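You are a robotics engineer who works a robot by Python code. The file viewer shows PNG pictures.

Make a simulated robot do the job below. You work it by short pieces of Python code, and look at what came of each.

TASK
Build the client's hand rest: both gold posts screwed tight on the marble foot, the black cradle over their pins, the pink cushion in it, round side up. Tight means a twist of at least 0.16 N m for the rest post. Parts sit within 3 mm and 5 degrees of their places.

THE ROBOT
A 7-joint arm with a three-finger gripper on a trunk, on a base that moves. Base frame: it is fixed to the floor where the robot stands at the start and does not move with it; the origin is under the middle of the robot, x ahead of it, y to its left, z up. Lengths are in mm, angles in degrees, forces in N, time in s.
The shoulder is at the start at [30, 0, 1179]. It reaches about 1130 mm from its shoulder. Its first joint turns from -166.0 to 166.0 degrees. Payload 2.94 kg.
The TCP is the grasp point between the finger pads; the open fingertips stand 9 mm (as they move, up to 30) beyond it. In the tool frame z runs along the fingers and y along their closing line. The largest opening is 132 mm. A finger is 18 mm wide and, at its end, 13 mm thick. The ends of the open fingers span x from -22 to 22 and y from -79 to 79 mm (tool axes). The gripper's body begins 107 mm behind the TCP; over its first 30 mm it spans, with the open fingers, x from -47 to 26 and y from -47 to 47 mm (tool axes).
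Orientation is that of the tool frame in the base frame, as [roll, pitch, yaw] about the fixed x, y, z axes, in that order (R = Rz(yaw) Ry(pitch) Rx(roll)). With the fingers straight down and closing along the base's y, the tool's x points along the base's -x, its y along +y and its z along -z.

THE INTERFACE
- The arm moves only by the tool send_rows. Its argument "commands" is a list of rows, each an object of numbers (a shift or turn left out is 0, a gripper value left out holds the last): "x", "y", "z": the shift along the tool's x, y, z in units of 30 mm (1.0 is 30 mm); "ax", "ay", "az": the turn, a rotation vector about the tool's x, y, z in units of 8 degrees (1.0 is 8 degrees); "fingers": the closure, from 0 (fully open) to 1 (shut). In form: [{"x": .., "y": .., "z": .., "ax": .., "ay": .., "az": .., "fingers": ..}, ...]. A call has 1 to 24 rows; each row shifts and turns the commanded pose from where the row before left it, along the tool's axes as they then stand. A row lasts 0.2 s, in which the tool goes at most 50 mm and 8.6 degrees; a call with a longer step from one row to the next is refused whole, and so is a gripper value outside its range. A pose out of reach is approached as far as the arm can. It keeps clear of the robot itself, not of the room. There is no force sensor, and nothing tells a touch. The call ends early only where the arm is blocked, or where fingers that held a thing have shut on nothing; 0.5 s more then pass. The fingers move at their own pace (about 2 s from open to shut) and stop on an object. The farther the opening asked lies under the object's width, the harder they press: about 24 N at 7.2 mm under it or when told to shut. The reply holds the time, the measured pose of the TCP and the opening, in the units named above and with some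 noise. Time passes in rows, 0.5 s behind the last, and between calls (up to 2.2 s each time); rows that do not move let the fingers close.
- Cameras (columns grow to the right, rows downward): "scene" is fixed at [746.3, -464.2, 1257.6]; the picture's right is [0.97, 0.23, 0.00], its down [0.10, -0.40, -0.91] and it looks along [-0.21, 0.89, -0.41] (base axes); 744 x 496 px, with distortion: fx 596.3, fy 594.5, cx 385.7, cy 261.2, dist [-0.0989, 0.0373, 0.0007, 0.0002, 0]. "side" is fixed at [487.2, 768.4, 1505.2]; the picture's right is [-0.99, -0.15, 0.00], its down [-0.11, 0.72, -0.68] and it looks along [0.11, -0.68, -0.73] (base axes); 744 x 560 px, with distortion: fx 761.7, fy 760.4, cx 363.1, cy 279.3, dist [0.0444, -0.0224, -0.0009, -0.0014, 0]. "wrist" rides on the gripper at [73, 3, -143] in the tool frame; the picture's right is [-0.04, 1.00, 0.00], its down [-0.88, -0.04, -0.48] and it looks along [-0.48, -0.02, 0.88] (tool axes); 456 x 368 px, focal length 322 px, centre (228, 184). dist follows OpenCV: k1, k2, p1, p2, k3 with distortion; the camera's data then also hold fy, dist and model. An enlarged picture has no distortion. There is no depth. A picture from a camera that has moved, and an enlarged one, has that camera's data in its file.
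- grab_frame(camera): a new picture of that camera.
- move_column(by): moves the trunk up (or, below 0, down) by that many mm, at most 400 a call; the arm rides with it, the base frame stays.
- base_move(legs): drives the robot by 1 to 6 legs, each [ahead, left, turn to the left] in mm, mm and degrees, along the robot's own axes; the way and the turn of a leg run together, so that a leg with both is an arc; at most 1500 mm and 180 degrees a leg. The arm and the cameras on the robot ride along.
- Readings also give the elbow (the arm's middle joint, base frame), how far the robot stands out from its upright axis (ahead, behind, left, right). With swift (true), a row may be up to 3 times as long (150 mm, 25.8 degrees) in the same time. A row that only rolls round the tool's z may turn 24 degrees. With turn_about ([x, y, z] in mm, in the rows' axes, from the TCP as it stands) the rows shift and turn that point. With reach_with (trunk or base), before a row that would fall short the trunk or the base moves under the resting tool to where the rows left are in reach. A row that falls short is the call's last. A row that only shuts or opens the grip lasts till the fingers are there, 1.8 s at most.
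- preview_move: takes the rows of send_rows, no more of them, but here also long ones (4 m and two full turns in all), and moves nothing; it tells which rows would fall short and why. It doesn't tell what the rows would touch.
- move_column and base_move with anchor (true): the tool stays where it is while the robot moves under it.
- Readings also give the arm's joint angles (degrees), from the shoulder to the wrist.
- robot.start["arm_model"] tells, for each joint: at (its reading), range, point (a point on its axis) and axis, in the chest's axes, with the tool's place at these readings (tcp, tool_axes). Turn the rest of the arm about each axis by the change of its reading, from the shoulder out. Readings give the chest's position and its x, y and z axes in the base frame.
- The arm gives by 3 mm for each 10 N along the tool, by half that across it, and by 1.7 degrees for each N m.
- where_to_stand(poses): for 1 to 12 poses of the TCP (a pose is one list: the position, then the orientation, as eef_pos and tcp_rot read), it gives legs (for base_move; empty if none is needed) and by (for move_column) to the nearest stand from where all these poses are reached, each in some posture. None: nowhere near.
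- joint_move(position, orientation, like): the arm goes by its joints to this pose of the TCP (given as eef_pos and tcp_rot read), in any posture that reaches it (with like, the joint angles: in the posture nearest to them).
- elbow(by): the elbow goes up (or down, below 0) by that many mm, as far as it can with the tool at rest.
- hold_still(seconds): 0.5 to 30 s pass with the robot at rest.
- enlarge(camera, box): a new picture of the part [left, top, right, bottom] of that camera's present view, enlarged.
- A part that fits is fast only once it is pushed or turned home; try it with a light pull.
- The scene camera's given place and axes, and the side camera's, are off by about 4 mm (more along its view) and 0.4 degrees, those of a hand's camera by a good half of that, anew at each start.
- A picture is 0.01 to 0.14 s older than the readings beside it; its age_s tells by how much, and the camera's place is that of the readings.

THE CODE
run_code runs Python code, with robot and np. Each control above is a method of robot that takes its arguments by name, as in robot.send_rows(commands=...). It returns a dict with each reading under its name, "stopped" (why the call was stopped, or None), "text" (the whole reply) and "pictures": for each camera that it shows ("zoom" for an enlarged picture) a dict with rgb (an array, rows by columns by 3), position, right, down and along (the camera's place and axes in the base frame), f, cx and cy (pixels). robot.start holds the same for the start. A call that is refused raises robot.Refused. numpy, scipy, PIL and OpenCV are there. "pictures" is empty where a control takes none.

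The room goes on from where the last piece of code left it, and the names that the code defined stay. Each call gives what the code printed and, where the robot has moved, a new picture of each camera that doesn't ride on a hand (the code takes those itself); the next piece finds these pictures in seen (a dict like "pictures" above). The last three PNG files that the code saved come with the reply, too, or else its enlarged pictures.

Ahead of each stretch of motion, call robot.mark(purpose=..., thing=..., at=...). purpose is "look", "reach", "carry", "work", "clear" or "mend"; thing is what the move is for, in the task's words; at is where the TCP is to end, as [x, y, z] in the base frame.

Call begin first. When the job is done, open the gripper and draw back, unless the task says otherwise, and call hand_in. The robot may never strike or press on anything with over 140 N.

Request:
begin()

```text
The code runs in /workdir/runs/start0.
t: 0.0
eef_pos: [523.8, 55.0, 1058.2]
tcp_rot: [-179.8, -0.1, 180.0]
gripper_width: 132.0
joint angles: [-6.2, 4.8, 23.7, 104.2, 0.0, 47.2, 6.2]
elbow: [190.8, 14.6, 1576.5]
trunk travel left (down, up): [-242.0, 298.0]
robot x, y, heading: [-0.9, -0.5, -0.0]
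stands out: [582.0, 270.0, 304.0, 270.0]
chest position: [3.8, 1.2, 1178.0]
chest axes: [[1.0, 0.0, -0.0039], [0.0, 1.0, -0.0013], [0.0039, 0.0013, 1.0]]
at 0 s; pictures: scene, side
```

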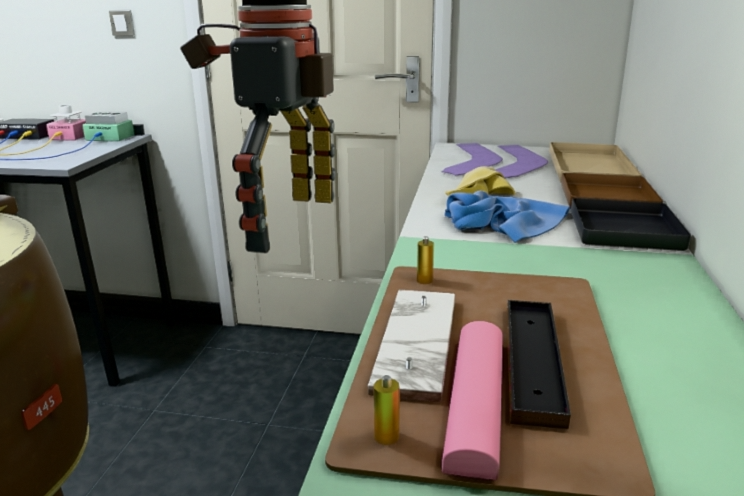

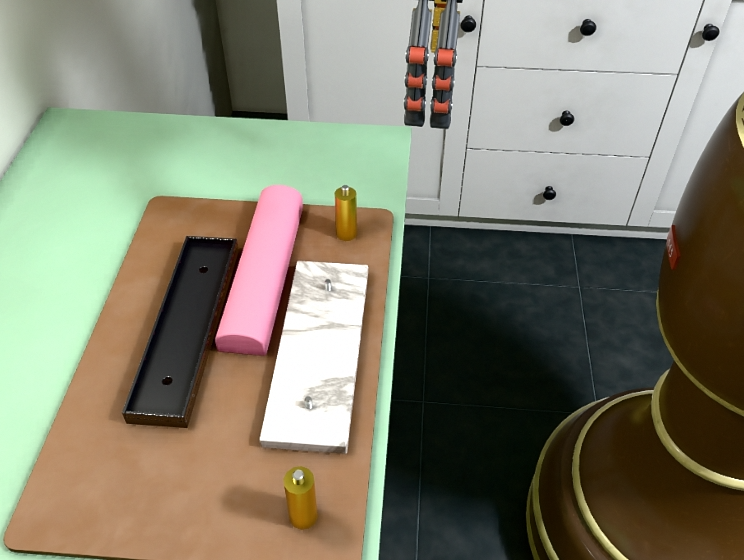

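```python
from PIL import Image
import json
print({k:(v if k!='pictures' else list(v.keys())) for k,v in robot.start.items()})
for c,p in robot.start['pictures'].items():
    print(c,{k:v for k,v in p.items() if k!='rgb'})
def zoom(cam,box,name=None):
    r=robot.enlarge(camera=cam,box=box)
    p=r['pictures']['zoom']
    if name: Image.fromarray(p['rgb']).save(name)
    return p
z1=zoom('scene',[330,220,620,496],'z1.png')
z2=zoom('side',[100,160,420,550],'z2.png')
print({k:v for k,v in z1.items() if k!='rgb'},z1['rgb'].shape)
w=robot.grab_frame(camera='wrist')['pictures']['wrist']
Image.fromarray(w['rgb']).save('w.png')
print({k:v for k,v in w.items() if k!='rgb'})
```

```text
{'stopped': None, 'text': 't: 0.0\neef_pos: [523.8, 55.0, 1058.2]\ntcp_rot: [-179.8, -0.1, 180.0]\ngripper_width: 132.0\njoint angles: [-6.2, 4.8, 23.7, 104.2, 0.0, 47.2, 6.2]\nelbow: [190.8, 14.6, 1576.5]\ntrunk travel left (down, up): [-242.0, 298.0]\nrobot x, y, heading: [-0.9, -0.5, -0.0]\nstands out: [582.0, 270.0, 304.0, 270.0]\nchest position: [3.8, 1.2, 1178.0]\nchest axes: [[1.0, 0.0, -0.0039], [0.0, 1.0, -0.0013], [0.0039, 0.0013, 1.0]]', 't': 0.0, 'eef_pos': [523.8, 55.0, 1058.2], 'tcp_rot': [-179.8, -0.1, 180.0], 'gripper_width': 132.0, 'joint angles': [-6.2, 4.8, 23.7, 104.2, 0.0, 47.2, 6.2], 'elbow': [190.8, 14.6, 1576.5], 'trunk travel left (down, up)': [-242.0, 298.0], 'robot x, y, heading': [-0.9, -0.5, -0.0], 'stands out': [582.0, 270.0, 304.0, 270.0], 'chest position': [3.8, 1.2, 1178.0], 'chest axes': [[1.0, 0.0, -0.0039], [0.0, 1.0, -0.0013], [0.0039, 0.0013, 1.0]], 'pictures': ['scene', 'wrist', 'side'], 'arm_model': {'at': [-6.23, 4.82, 23.66, 104.18, 0.0, 47.17, 6.23], 'range': [[-164.0, 164.0], [-84.0, 118.0], [-26.0, 95.0], [2.0, 147.0], [-164.0, 164.0], [-115.0, 115.0],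 [-172.0, 172.0]], 'point': [[26.1, -1.4, -176.8], [25.4, -1.6, 1.2], [43.2, 0.1, 224.1], [184.8, 15.4, 401.4], [309.6, 29.1, 342.9], [515.5, 51.8, 153.5], [516.0, 51.9, 83.5]], 'axis': [[0.0039, 0.0013, -1.0], [-0.1085, 0.9941, 0.0009], [-0.1085, 0.9941, 0.0009], [-0.1085, 0.9941, 0.0009], [0.7337, 0.0807, -0.6747], [-0.1085, 0.9941, 0.001], [0.0068, 0.0017, -1.0]], 'slides': [False, False, False, False, False, False, False], 'tcp': [517.4, 52.2, -114.5], 'tool_axes': [[-1.0, -0.0001, -0.0068], [-0.0001, 1.0, 0.0017], [0.0068, 0.0017, -1.0]]}}
scene {'position': array([ 746.3, -464.2, 1257.6]), 'right': array([0.9728, 0.2317, 0.    ]), 'down': array([ 0.0957, -0.4018, -0.9107]), 'along': array([-0.211 ,  0.8859, -0.4131]), 'f': 596.3, 'cx': 385.7, 'cy': 261.2, 'fy': 594.5, 'dist': array([-0.0989,  0.0373,  0.0007,  0.0002,  0.    ]), 'model': 'radial', 'age_s': 0.128}
wrist {'position': array([ 453.3,   58.9, 1201.3]), 'right': array([4.300e-02, 9.991e-01, 5.000e-04]), 'down': array([ 0.8797, -0.038 ,  0.4741]), 'along': array([ 0.4737, -0.02  , -0.8805]), 'f': 321.5, 'cx': 228.0, 'cy': 184.0, 'age_s': 0.129}
side {'position': array([ 487.2,  768.4, 1505.2]), 'right': array([-0.988 , -0.1547,  0.    ]), 'down': array([-0.1128,  0.7199, -0.6848]), 'along': array([ 0.106 , -0.6766, -0.7287]), 'f': 761.7, 'cx': 363.1, 'cy': 279.3, 'fy': 760.4, 'dist': array([ 0.0444, -0.0224, -0.0009, -0.0014,  0.    ]), 'model': 'radial', 'age_s': 0.131}
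{'position': array([ 746.3, -464.2, 1257.6]), 'right': array([0.9728, 0.2317, 0.    ]), 'down': array([ 0.0957, -0.4018, -0.9107]), 'along': array([-0.211 ,  0.8859, -0.4131]), 'f': 1050.1, 'cx': 209.6, 'cy': 73.9, 'age_s': 0.128} (500, 744, 3)
{'position': array([ 453.3,   58.9, 1201.3]), 'right': array([4.300e-02, 9.991e-01, 5.000e-04]), 'down': array([ 0.8797, -0.038 ,  0.4741]), 'along': array([ 0.4737, -0.02  , -0.8805]), 'f': 321.5, 'cx': 228.0, 'cy': 184.0, 'age_s': 0.129}
at 0 s; pictures: z1.png, z2.png, w.png
```

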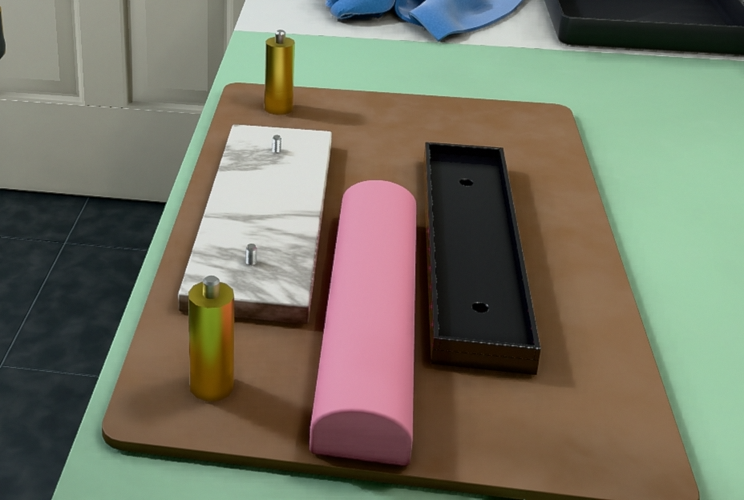

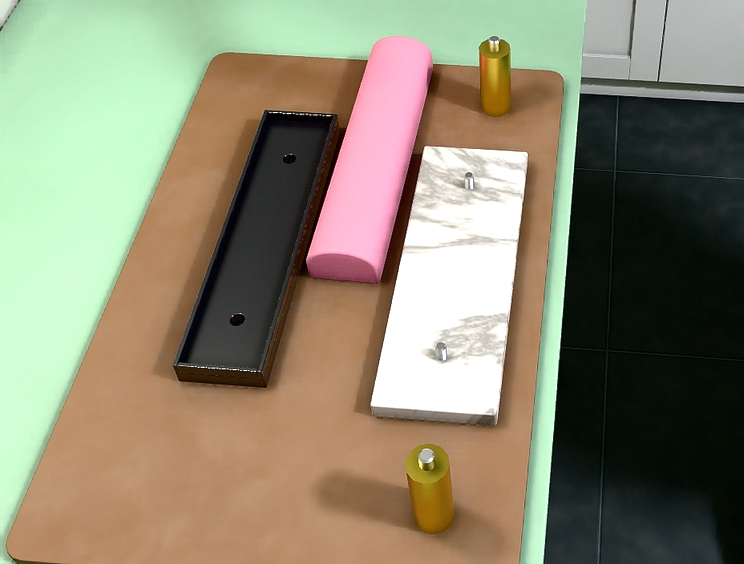

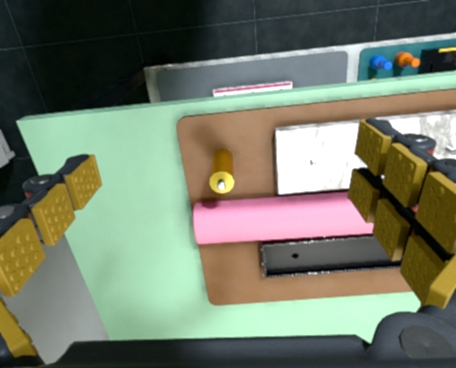

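```python
Z={}
Z['sA']=zoom('scene',[340,345,464,455],'z1.png')
Z['sB']=zoom('scene',[370,228,494,320],'z2.png')
Z['dA']=zoom('side',[280,175,404,305],'z3.png')
for k in Z: print(k,{a:b for a,b in Z[k].items() if a!='rgb'},Z[k]['rgb'].shape)
```

```text
sA {'position': array([ 746.3, -464.2, 1257.6]), 'right': array([0.9728, 0.2317, 0.    ]), 'down': array([ 0.0957, -0.4018, -0.9107]), 'along': array([-0.211 ,  0.8859, -0.4131]), 'f': 2654.7, 'cx': 298.5, 'cy': -374.8, 'age_s': 0.128} (500, 744, 3)
sB {'position': array([ 746.3, -464.2, 1257.6]), 'right': array([0.9728, 0.2317, 0.    ]), 'down': array([ 0.0957, -0.4018, -0.9107]), 'along': array([-0.211 ,  0.8859, -0.4131]), 'f': 3221.7, 'cx': 120.6, 'cy': 180.5, 'age_s': 0.128} (500, 744, 3)
dA {'position': array([ 487.2,  768.4, 1505.2]), 'right': array([-0.988 , -0.1547,  0.    ]), 'down': array([-0.1128,  0.7199, -0.6848]), 'along': array([ 0.106 , -0.6766, -0.7287]), 'f': 3305.1, 'cx': 463.5, 'cy': 452.7, 'age_s': 0.131} (564, 744, 3)
at 0 s; pictures: z1.png, z2.png, z3.png
```

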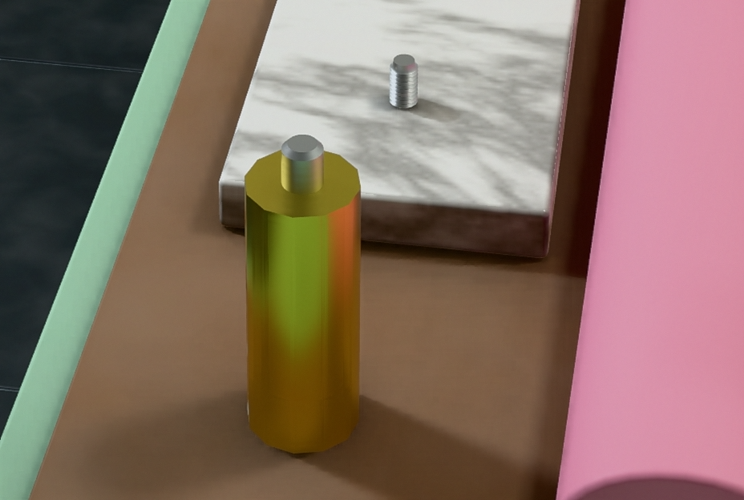

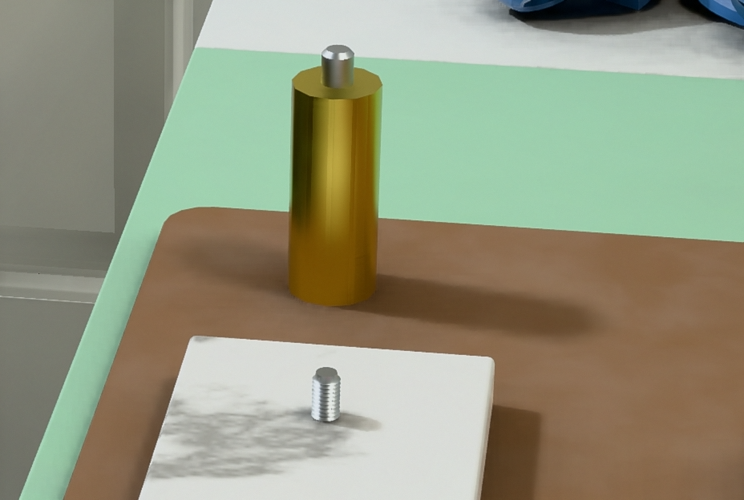

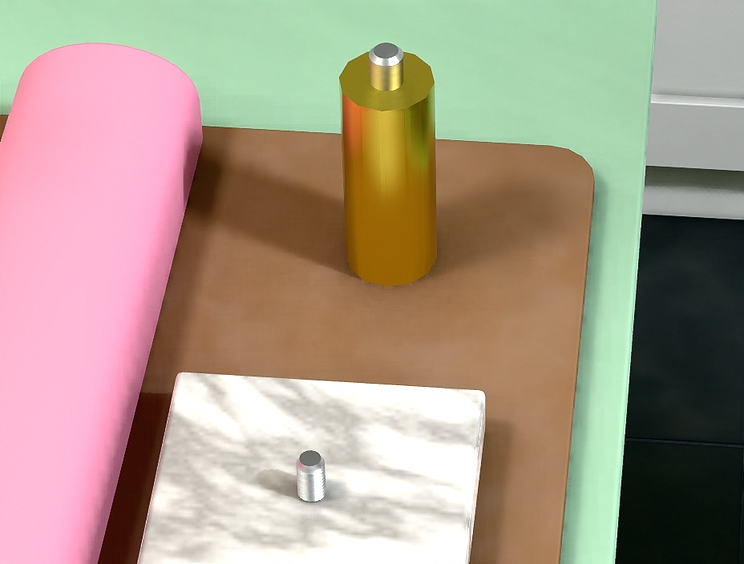

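```python
Z['dB']=zoom('side',[240,385,380,540],'z1.png')
Z['dC']=zoom('side',[110,325,280,440],'z2.png')
Z['dD']=zoom('side',[170,175,320,290],'z3.png')
for k in Z: print(k,{a:b for a,b in Z[k].items() if a!='rgb'},Z[k]['rgb'].shape)
```

```text
sA {'position': array([ 746.3, -464.2, 1257.6]), 'right': array([0.9728, 0.2317, 0.    ]), 'down': array([ 0.0957, -0.4018, -0.9107]), 'along': array([-0.211 ,  0.8859, -0.4131]), 'f': 2654.7, 'cx': 298.5, 'cy': -374.8, 'age_s': 0.128} (500, 744, 3)
sB {'position': array([ 746.3, -464.2, 1257.6]), 'right': array([0.9728, 0.2317, 0.    ]), 'down': array([ 0.0957, -0.4018, -0.9107]), 'along': array([-0.211 ,  0.8859, -0.4131]), 'f': 3221.7, 'cx': 120.6, 'cy': 180.5, 'age_s': 0.128} (500, 744, 3)
dA {'position': array([ 487.2,  768.4, 1505.2]), 'right': array([-0.988 , -0.1547,  0.    ]), 'down': array([-0.1128,  0.7199, -0.6848]), 'along': array([ 0.106 , -0.6766, -0.7287]), 'f': 3305.1, 'cx': 463.5, 'cy': 452.7, 'age_s': 0.131} (564, 744, 3)
dB {'position': array([ 487.2,  768.4, 1505.2]), 'right': array([-0.988 , -0.1547,  0.    ]), 'down': array([-0.1128,  0.7199, -0.6848]), 'along': array([ 0.106 , -0.6766, -0.7287]), 'f': 2782.9, 'cx': 565.2, 'cy': -386.1, 'age_s': 0.131} (564, 744, 3)
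dC {'position': array([ 487.2,  768.4, 1505.2]), 'right': array([-0.988 , -0.1547,  0.    ]), 'down': array([-0.1128,  0.7199, -0.6848]), 'along': array([ 0.106 , -0.6766, -0.7287]), 'f': 3358.5, 'cx': 1109.0, 'cy': -172.6, 'age_s': 0.131} (564, 744, 3)
dD {'position': array([ 487.2,  768.4, 1505.2]), 'right': array([-0.988 , -0.1547,  0.    ]), 'down': array([-0.1128,  0.7199, -0.6848]), 'along': array([ 0.106 , -0.6766, -0.7287]), 'f': 3735.6, 'cx': 949.1, 'cy': 511.7, 'age_s': 0.131} (564, 744, 3)
at 0 s; pictures: z1.png, z2.png, z3.png
```

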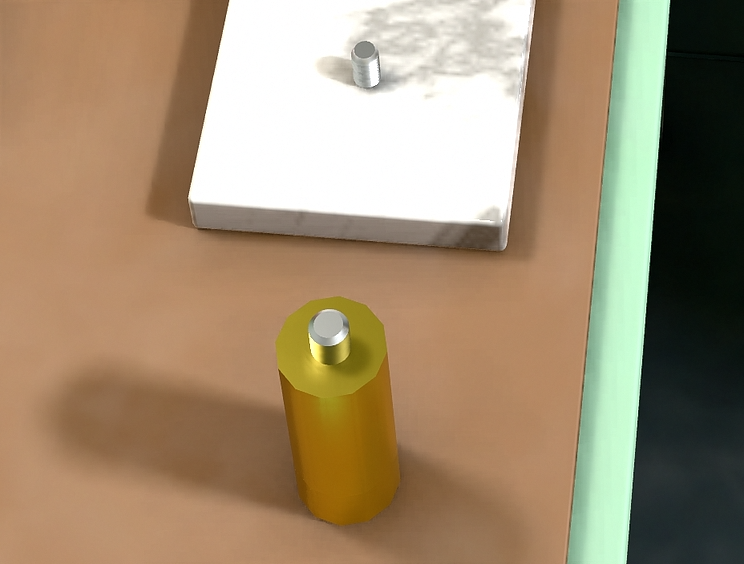

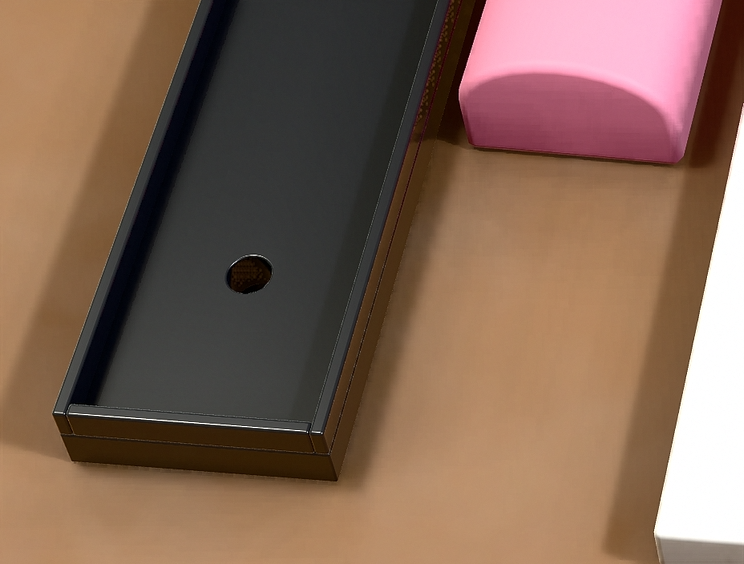

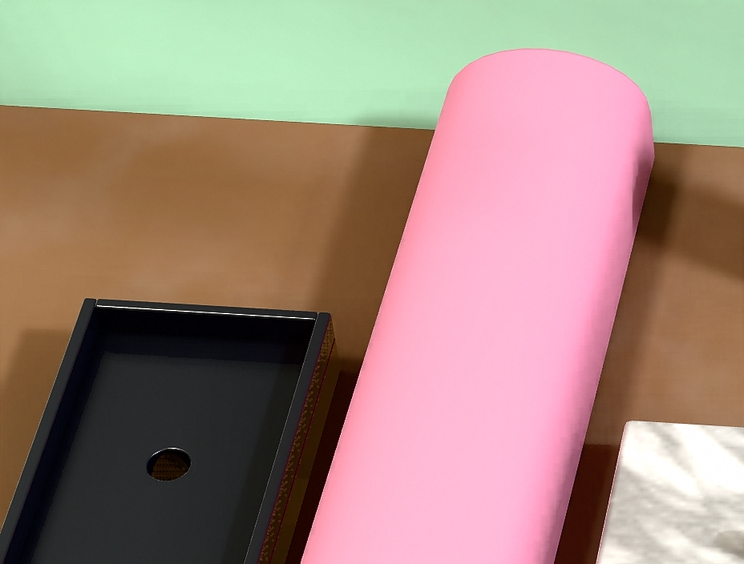

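```python
Z['sC']=zoom('scene',[430,370,590,490],'z1.png')
Z['sD']=zoom('scene',[445,285,575,375],'z2.png')
def ray(p,u,v):
    d=p['along']+p['right']*(u-p['cx'])/p['f']+p['down']*(v-p['cy'])/p.get('fy',p['f'])
    return np.array(p['position'],float),d/np.linalg.norm(d)
def tri(*obs):
    A=np.zeros((3,3));b=np.zeros(3);rs=[]
    for p,u,v in obs:
        o,d=ray(p,u,v);M=np.eye(3)-np.outer(d,d);A+=M;b+=M@o;rs.append((o,M))
    x=np.linalg.solve(A,b)
    return x,[round(float(np.linalg.norm(M@(x-o))),2) for o,M in rs]
def onz(p,u,v,z):
    o,d=ray(p,u,v);return o+d*(z-o[2])/d[2]
def proj(p,X):
    d=np.array(X,float)-p['position'];w=d@p['along']
    return np.array([p['cx']+p['f']*(d@p['right'])/w,p['cy']+p.get('fy',p['f'])*(d@p['down'])/w])
np.set_printoptions(precision=2,suppress=True)
F={'pinA':[('sA',302,143),('dA',386,50)],
'pinB':[('sB',338,49),('dB',328.5,323)],
'studA':[('sA',403,60),('dA',310.5,457.5)],
'studB':[('sB',326,372),('dB',364,49.5)],
'mA_l':[('sA',220,181),('dA',485,391)],
'mA_r':[('sA',550,212),('dA',177,372.5)],
'mB_l':[('sB',191,336),('dB',507,222)],
'mB_r':[('sB',494,358),('dB',188.5,201)],
}
for k,o in F.items(): print(k,*tri(*[(Z[a],u,v) for a,u,v in o]))
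```

```text
pinA [625.32  41.08 887.94] [1.45, 1.45]
pinB [598.41 440.06 887.15] [0.84, 0.84]
studA [627.41 156.27 836.67] [1.36, 1.36]
studB [616.09 326.2  836.23] [1.03, 1.03]
mA_l [585.95 109.29 821.85] [1.76, 1.76]
mA_r [675.39 115.7  822.19] [1.74, 1.74]
mB_l [568.14 367.05 821.53] [1.57, 1.57]
mB_r [657.57 373.95 821.33] [1.24, 1.24]
at 0 s; pictures: z1.png, z2.png
```

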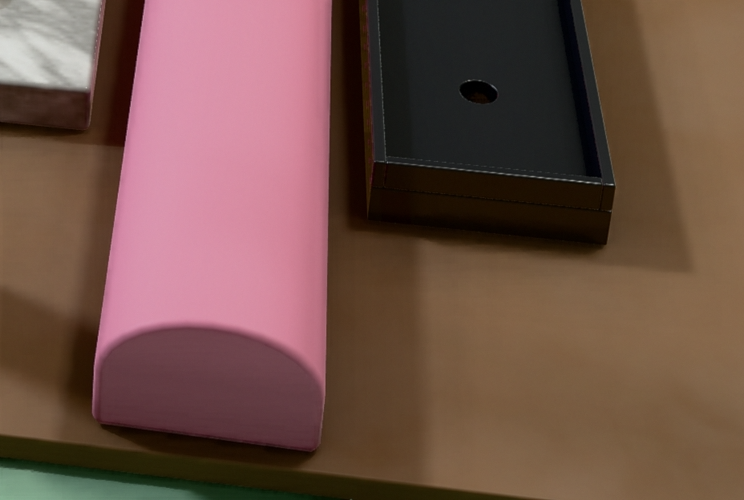

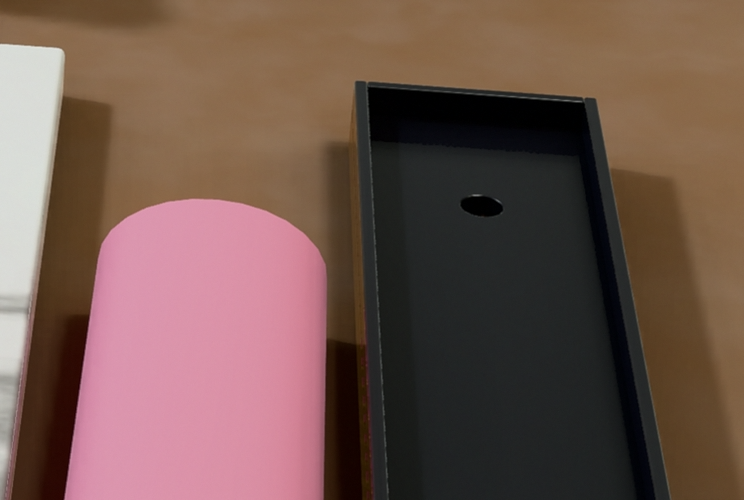

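```python
F.update({
'holeA':[('sC',478.5,91.5),('dD',168.5,464)],
'holeB':[('sD',481.5,205),('dC',248.5,273.5)],
'cA_l':[('sC',373,162),('dD',331,313)],
'cA_r':[('sC',615,184),('dD',84,298)],
'cB_l':[('sD',355.5,81),('dC',325,433)],
'cB_r':[('sD',596,98.5),('dC',52,413.5)],
'topA':[('sA',303,182),('dA',387,81)],
'topB':[('sB',337,82),('dB',331.5,346.5)],
})
P={}
for k,o in F.items():
    P[k],e=tri(*[(Z[a],u,v) for a,u,v in o]); print(k,P[k],e)
print(np.linalg.norm(P['holeA']-P['holeB']),np.linalg.norm(P['studA']-P['studB']))
def onvert(p,u,v,xy):
    o,d=ray(p,u,v); t=((np.array(xy[:2])-o[:2])@d[:2])/(d[:2]@d[:2]); return o+d*t
print('marble bottom',onvert(Z['sA'],547,258,P['mA_r']),onvert(Z['dB'],505,250,P['mB_l']))
print('cradle bottom',onvert(Z['sC'],607,243,P['cA_r']),onvert(Z['dC'],337,481,P['cB_l']))
for z in (806,):
  print('cush',onz(Z['sC'],94,424,z),onz(Z['sC'],320,451,z),onz(Z['dC'],470,148,z),onz(Z['dC'],682,165,z))
print('post dia',116/Z['sA']['f']*((P['topA']-Z['sA']['position'])@Z['sA']['along']),111/Z['dB']['f']*((P['topB']-Z['dB']['position'])@Z['dB']['along']))
print('pin dia',43/Z['sA']['f']*((P['pinA']-Z['sA']['position'])@Z['sA']['along']))
print('stud dia',29/Z['sA']['f']*((P['studA']-Z['sA']['position'])@Z['sA']['along']))
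print('hole dia',47/Z['dC']['f']*((P['holeB']-Z['dC']['position'])@Z['dC']['along']))
Z['sG']=zoom('scene',[200,100,380,265],'z1.png')
Z['dG']=zoom('side',[370,10,494,140],'z2.png')
Z['w0']=zoom('wrist',[170,100,400,300],'z3.png')
for k in ('sG','dG'): print(proj(Z[k],robot.start['eef_pos']))
for k in ('pinA','studA','holeA','mA_l','mA_r','cA_l','cA_r'): print(k,proj(Z['w0'],P[k]))
```

```text
pinA [625.32  41.08 887.94] [1.45, 1.45]
pinB [598.41 440.06 887.15] [0.84, 0.84]
studA [627.41 156.27 836.67] [1.36, 1.36]
studB [616.09 326.2  836.23] [1.03, 1.03]
mA_l [585.95 109.29 821.85] [1.76, 1.76]
mA_r [675.39 115.7  822.19] [1.74, 1.74]
mB_l [568.14 367.05 821.53] [1.57, 1.57]
mB_r [657.57 373.95 821.33] [1.24, 1.24]
holeA [788.12 145.3  818.91] [1.59, 1.59]
holeB [776.69 314.98 818.78] [1.19, 1.19]
cA_l [758.52  93.49 827.49] [1.56, 1.56]
cA_r [824.13  98.37 828.08] [1.65, 1.65]
cB_l [740.44 362.03 827.12] [1.48, 1.48]
cB_r [806.05 366.81 827.23] [1.21, 1.21]
topA [625.32  41.44 876.53] [1.61, 1.61]
topB [598.31 440.4  876.07] [0.88, 0.88]
170.0648587566393 170.30601995071805
marble bottom [676.9  115.88 807.3 ] [567.38 366.89 806.51]
cradle bottom [826.02  98.1  808.46] [739.84 361.66 805.32]
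cush [695.77  -0.59 806.  ] [752.57   3.51 806.  ] [736.58 259.06 806.  ] [680.32 255.91 806.  ]
post dia 27.567470339656417 27.607568859295114
pin dia 10.137473488759563
stud dia 8.178297752538667
hole dia 11.722606115452573
[371.96 343.61]
[375.3  304.88]
pinA [105.62 160.28]
studA [277.18 120.12]
holeA [243.59 286.41]
mA_l [206.57  57.31]
mA_r [212.42 172.81]
cA_l [182.5  267.12]
cA_r [187.95 328.24]
at 0 s; pictures: z1.png, z2.png, z3.png
```

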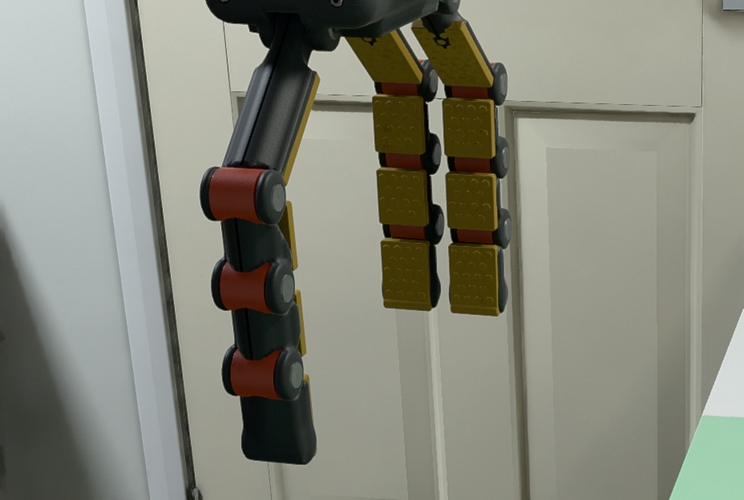

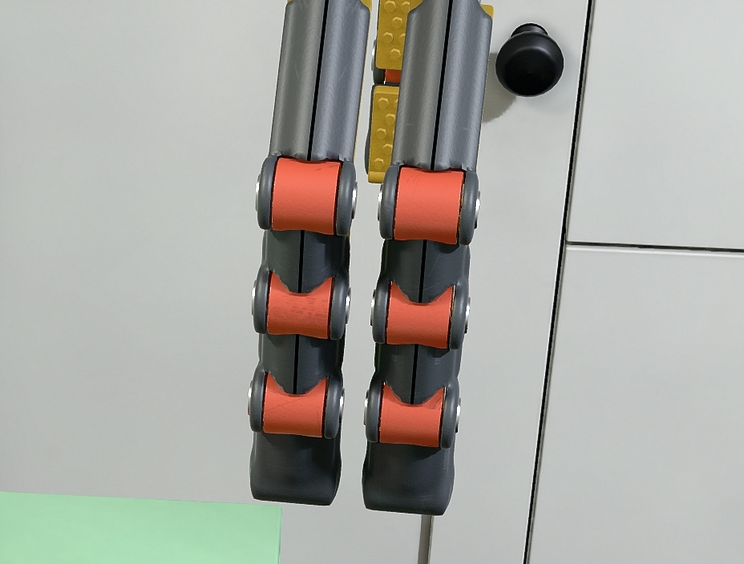

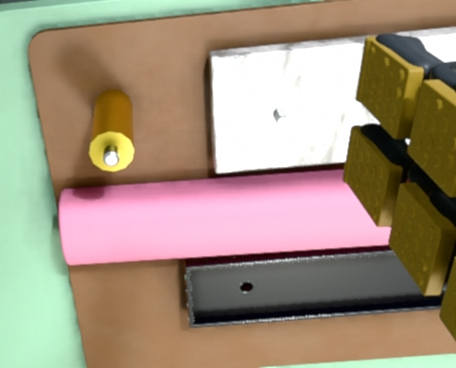

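```python
for i in range(5):
    r=robot.grab_frame(camera='wrist'); print({k:v for k,v in r.items() if k not in('pictures',)}, r['pictures']['wrist']['position'], r['pictures']['wrist']['right']*1000)
Z['tA']=zoom('side',[326,178,366,208],'z1.png')
Z['tB']=zoom('side',[275,460,325,498],'z2.png')
Z['tA2']=zoom('scene',[366,370,408,398],'z3.png')
for k in ('tA','tB','tA2'): print(k,{a:b for a,b in Z[k].items() if a in('f','cx','cy')},Z[k]['rgb'].shape)
```

```text
{'stopped': None, 'text': 'taken', 'taken': ''} [ 453.3   58.9 1201.3] [ 43.  999.1   0.5]
{'stopped': None, 'text': 'taken', 'taken': ''} [ 453.3   58.9 1201.3] [ 43.  999.1   0.5]
{'stopped': None, 'text': 'taken', 'taken': ''} [ 453.3   58.9 1201.3] [ 43.  999.1   0.5]
{'stopped': None, 'text': 'taken', 'taken': ''} [ 453.3   58.9 1201.3] [ 43.  999.1   0.5]
{'stopped': None, 'text': 'taken', 'taken': ''} [ 453.3   58.9 1201.3] [ 43.  999.1   0.5]
tA {'f': 11928.5, 'cx': 638.7, 'cy': 1634.1} (564, 744, 3)
tB {'f': 11336.0, 'cx': 1307.5, 'cy': -2686.8} (564, 744, 3)
tA2 {'f': 8624.2, 'cx': 352.7, 'cy': -1538.8} (500, 744, 3)
at 0 s; pictures: z1.png, z2.png, z3.png
```

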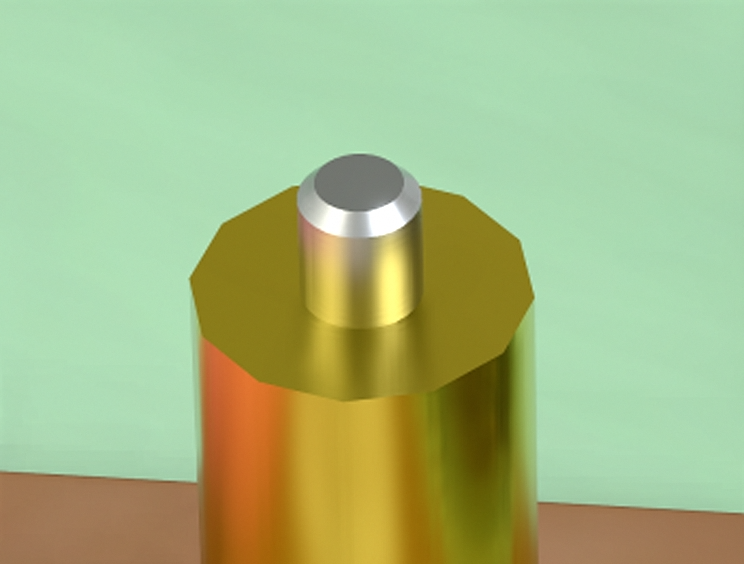

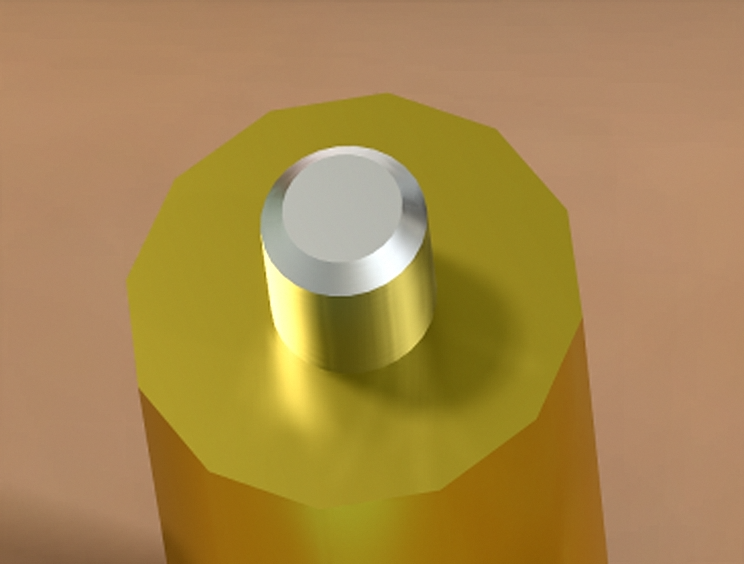

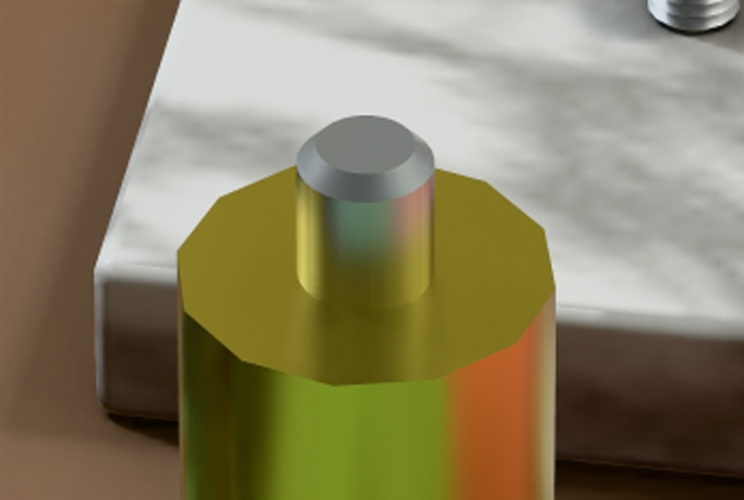

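```python
def fitpoly(p,pts,z):
    X=np.array([onz(p,u,v,z)[:2] for u,v in pts])
    A=np.c_[2*X,np.ones(len(X))];s=np.linalg.lstsq(A,(X**2).sum(1),rcond=None)[0]
    c=s[:2];r=np.sqrt(s[2]+c@c);az=np.degrees(np.arctan2(*(X-c).T[::-1]))
    return c,r,az%30
print(fitpoly(Z['tA'],[(189,278),(202,336),(260,382),(346,401),(437,390),(505,352),(535,297),(519,239),(462,195),(221,225)],876.5))
print(fitpoly(Z['tA2'],[(177,252),(185,311),(242,361),(335,385),(437,379),(518,344),(555,289),(544,229),(486,182),(218,198)],876.5))
print(fitpoly(Z['tB'],[(127,279),(139,388),(209,471),(322,508),(441,489),(537,420),(582,317),(567,209),(496,128),(387,92),(269,111),(175,179)],876.3))
Z['f1']=zoom('scene',[232,170,342,260],'z1.png')
Z['f2']=zoom('side',[395,85,460,135],'z2.png')
Z['f3']=zoom('side',[410,20,460,65],'z3.png')
from scipy.spatial.transform import Rotation as Rot
def R_of(rpy): return Rot.from_euler('xyz',rpy,degrees=True).as_matrix()
p0=np.array(robot.start['eef_pos']);R0=R_of(robot.start['tcp_rot'])
for t in ([-22,66,9],[-4,66,9],[4,66,9],[22,66,9],[-22,79,9],[22,79,9],[-9,-79,9],[9,-79,9],[-9,-66,9],[9,-66,9]):
    X=p0+R0@np.array(t,float); print(t,X,proj(Z['f1'],X),proj(Z['f2'],X),proj(Z['f3'],X))
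```

```text
(array([623.92,  40.42]), np.float64(14.058371192949412), array([3.98, 3.94, 4.37, 4.58, 5.19, 4.59, 4.19, 4.52, 4.4 , 4.86]))
(array([626.77,  41.79]), np.float64(14.020796592033026), array([4.68, 4.21, 4.1 , 4.18, 4.77, 4.34, 3.7 , 3.99, 3.65, 4.68]))
(array([597.46, 440.4 ]), np.float64(14.04397706798357), array([3.79, 4.27, 3.72, 4.18, 4.01, 3.61, 3.56, 4.11, 3.87, 3.97, 4.26,
       4.  ]))
[-22, 66, 9] [ 545.78  120.97 1048.93] [616.89 181.6 ] [113.05 417.23] [ -10.87 1280.91]
[-4, 66, 9] [ 527.78  120.97 1048.96] [530.51 174.68] [312.36 435.17] [ 211.89 1300.96]
[4, 66, 9] [ 519.78  120.97 1048.98] [492.44 171.63] [401.26 443.17] [ 311.25 1309.91]
[22, 66, 9] [ 501.78  120.97 1049.01] [407.5  164.83] [602.01 461.25] [ 535.61 1330.11]
[-22, 79, 9] [ 545.78  133.97 1048.89] [637.14 161.53] [ 95.81 502.45] [ -30.14 1376.16]
[22, 79, 9] [ 501.78  133.97 1048.96] [431.09 145.32] [590.27 547.5 ] [ 522.5  1426.51]
[-9, -79, 9] [ 532.78  -24.03 1049.46] [253.42 458.34] [ 409.97 -407.43] [320.98 359.24]
[9, -79, 9] [ 514.78  -24.03 1049.49] [148.93 447.76] [ 587.9 -393.3] [519.84 375.03]
[-9, -66, 9] [ 532.78  -11.03 1049.41] [286.34 427.53] [ 397.66 -340.06] [307.22 434.53]
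[9, -66, 9] [ 514.78  -11.03 1049.45] [183.87 417.39] [ 577.37 -325.64] [508.07 450.65]
at 0 s; pictures: z1.png, z2.png, z3.png
```

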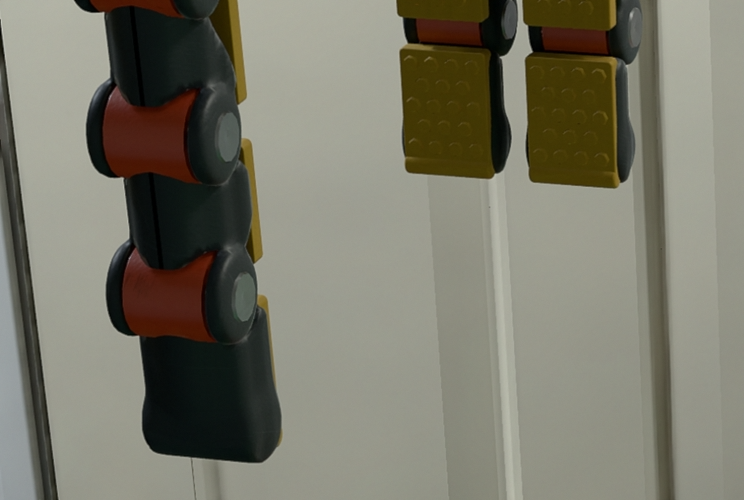

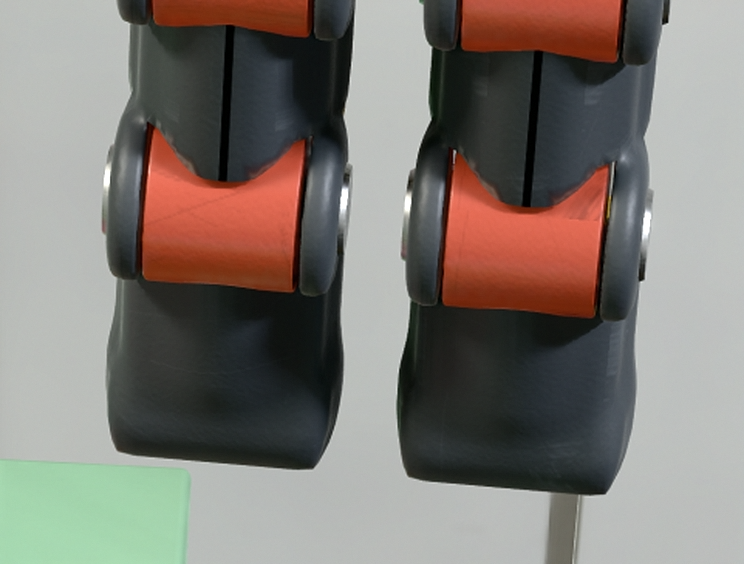

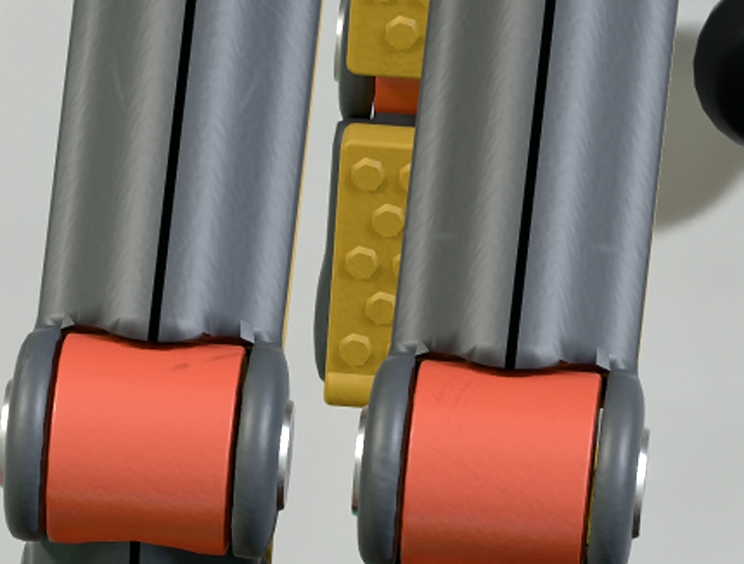

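```python
RD=R_of([180,0,180])
def Rth(th): return RD@Rot.from_rotvec([0,0,np.radians(th)]).as_matrix()
C={'p':p0.copy(),'th':0.0,'f':0.0}   # commanded pose as I track it
LOG=[]
def fw(w): return float(np.clip(1-w/132,0,1))
def rows_for(path):
    rows=[];p=C['p'].copy();th=C['th']
    for q,t,f in path:
        d=Rth(th).T@(np.array(q,float)-p)/30
        rows.append({'x':float(d[0]),'y':float(d[1]),'z':float(d[2]),'az':float((t-th)/8),'fingers':float(f)})
        p=np.array(q,float);th=t
    return rows
def report(r):
    R=R_of(r['tcp_rot']);e=Rot.from_matrix(Rth(C['th']).T@R).as_rotvec(degrees=True)
    print('t',r['t'],'stopped',r['stopped'],'pos',r['eef_pos'],'cmd',C['p'],'th',round(C['th'],1),'roterr',e,'w',r['gripper_width'],'J',r['joint angles'])
    LOG.append((dict(C),{k:v for k,v in r.items() if k!='pictures'}))
def run(path,**kw):
    r=robot.send_rows(commands=rows_for(path),**kw)
    C['p']=np.array(path[-1][0],float);C['th']=path[-1][1];C['f']=path[-1][2]
    report(r)
    if r['stopped']: print(r['text'])
    return r
def ease(n,a=0.25):
    t=(np.arange(n)+0.5)/n;v=np.minimum(1,np.minimum(t,1-t)/a);s=np.cumsum(v);return s/s[-1]
def line(q,th=None,f=None,n=6,a=0.3):
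    th=C['th'] if th is None else th;f=C['f'] if f is None else f;q=np.array(q,float)
    return [(C['p']+(q-C['p'])*s,C['th']+(th-C['th'])*s,C['f']+(f-C['f'])*s) for s in ease(n,a)]
tgt=[625.5,41.5,935]
path=line(tgt,-169.2,fw(56),n=14)
print(robot.preview_move(commands=rows_for(path))['text'])
robot.mark(purpose='reach',thing='gold post (right one)',at=[625.5,41.5,875])
try:
    r=run(path)
except robot.Refused as e:
    print('refused',e)
    r=run(line(tgt,-169.2,fw(56),n=24,a=0.16))
print(r['text'],list(r['pictures']))
W={}
W['hA']=robot.grab_frame(camera='wrist')['pictures']['wrist'];print({k:v for k,v in W['hA'].items() if k!='rgb'})
Image.fromarray(W['hA']['rgb']).resize((912,736),Image.LANCZOS).save('w.png')
```

```text
every row is in reach
refused row 3 steps farther than a row can; nothing moved
t 5.9 stopped None pos [623.8, 40.7, 936.7] cmd [625.5  41.5 935. ] th -169.2 roterr [0.  0.  0.1] w 57.5 J [-3.8, 23.9, 26.4, 88.8, 0.1, 40.5, -165.3]
t: 5.9
eef_pos: [623.8, 40.7, 936.7]
tcp_rot: [-180.0, 0.0, -10.9]
gripper_width: 57.5
joint angles: [-3.8, 23.9, 26.4, 88.8, 0.1, 40.5, -165.3]
elbow: [321.1, 19.3, 1491.6]
joints allow a turn about the tool's z of: [330.0, 0.0]
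trunk travel left (down, up): [-242.0, 298.0]
robot x, y, heading: [-0.9, -0.5, -0.0]
stands out: [721.0, 270.0, 304.0, 270.0]
chest position: [5.7, 1.7, 1176.6]
chest axes: [[1.0, 0.0, -0.0051], [0.0, 1.0, -0.0012], [0.0051, 0.0012, 1.0]] []
{'position': array([ 695.8,   24.3, 1080.4]), 'right': array([-0.23, -0.97,  0.  ]), 'down': array([-0.85,  0.2 ,  0.48]), 'along': array([-0.46,  0.11, -0.88]), 'f': 321.5, 'cx': 228.0, 'cy': 184.0, 'age_s': 0.127}
at 6 s; pictures: scene, side, w.png
```

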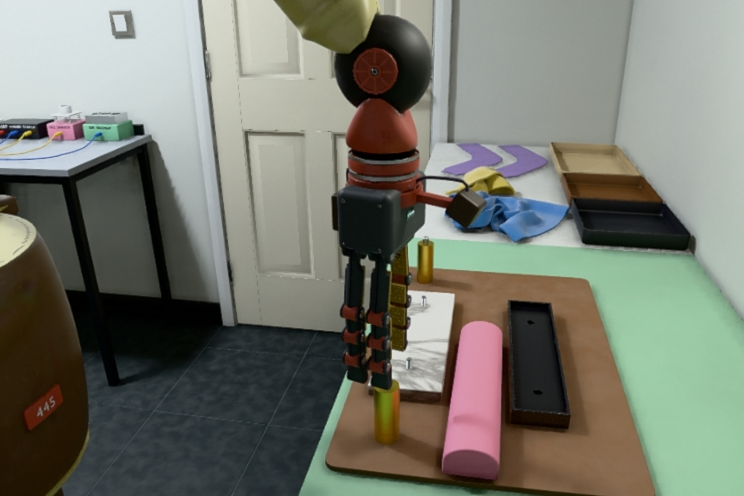

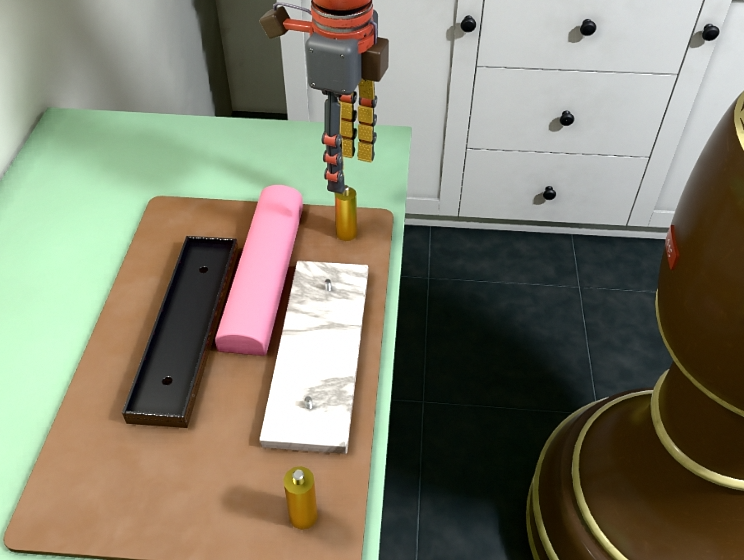

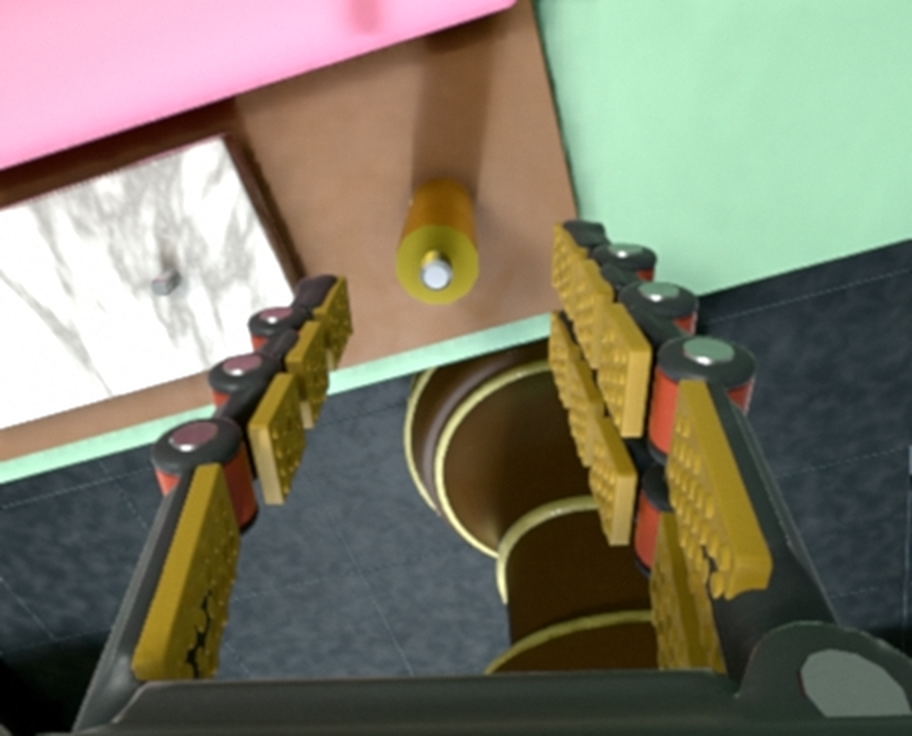

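```python
Z['g1']=zoom('scene',[335,315,445,405],'z1.png')
Z['g2']=zoom('side',[305,130,395,210],'z2.png')
Z['w1']=zoom('wrist',[140,80,310,210],'z3.png')
np.set_printoptions(precision=4,suppress=True)
print({k:v for k,v in Z['w1'].items() if k!='rgb'})
np.set_printoptions(precision=2,suppress=True)
for k in ('pinA','topA','studA','mA_r'): print(k,proj(Z['w1'],P[k]),2*proj(W['hA'],P[k]))
```

```text
{'position': array([ 695.8,   24.3, 1080.4]), 'right': array([-0.2316, -0.9728,  0.0009]), 'down': array([-0.8549,  0.2041,  0.4769]), 'along': array([-0.4641,  0.1097, -0.879 ]), 'f': 862.4, 'cx': 236.0, 'cy': 288.6, 'age_s': 0.127}
pinA [235.29 169.63] [455.47 279.3 ]
topA [233.86 153.58] [454.41 267.33]
studA [-137.37  186.51] [177.61 291.88]
mA_r [-59.39 -15.96] [235.76 140.92]
at 6 s; pictures: z1.png, z2.png, z3.png
```

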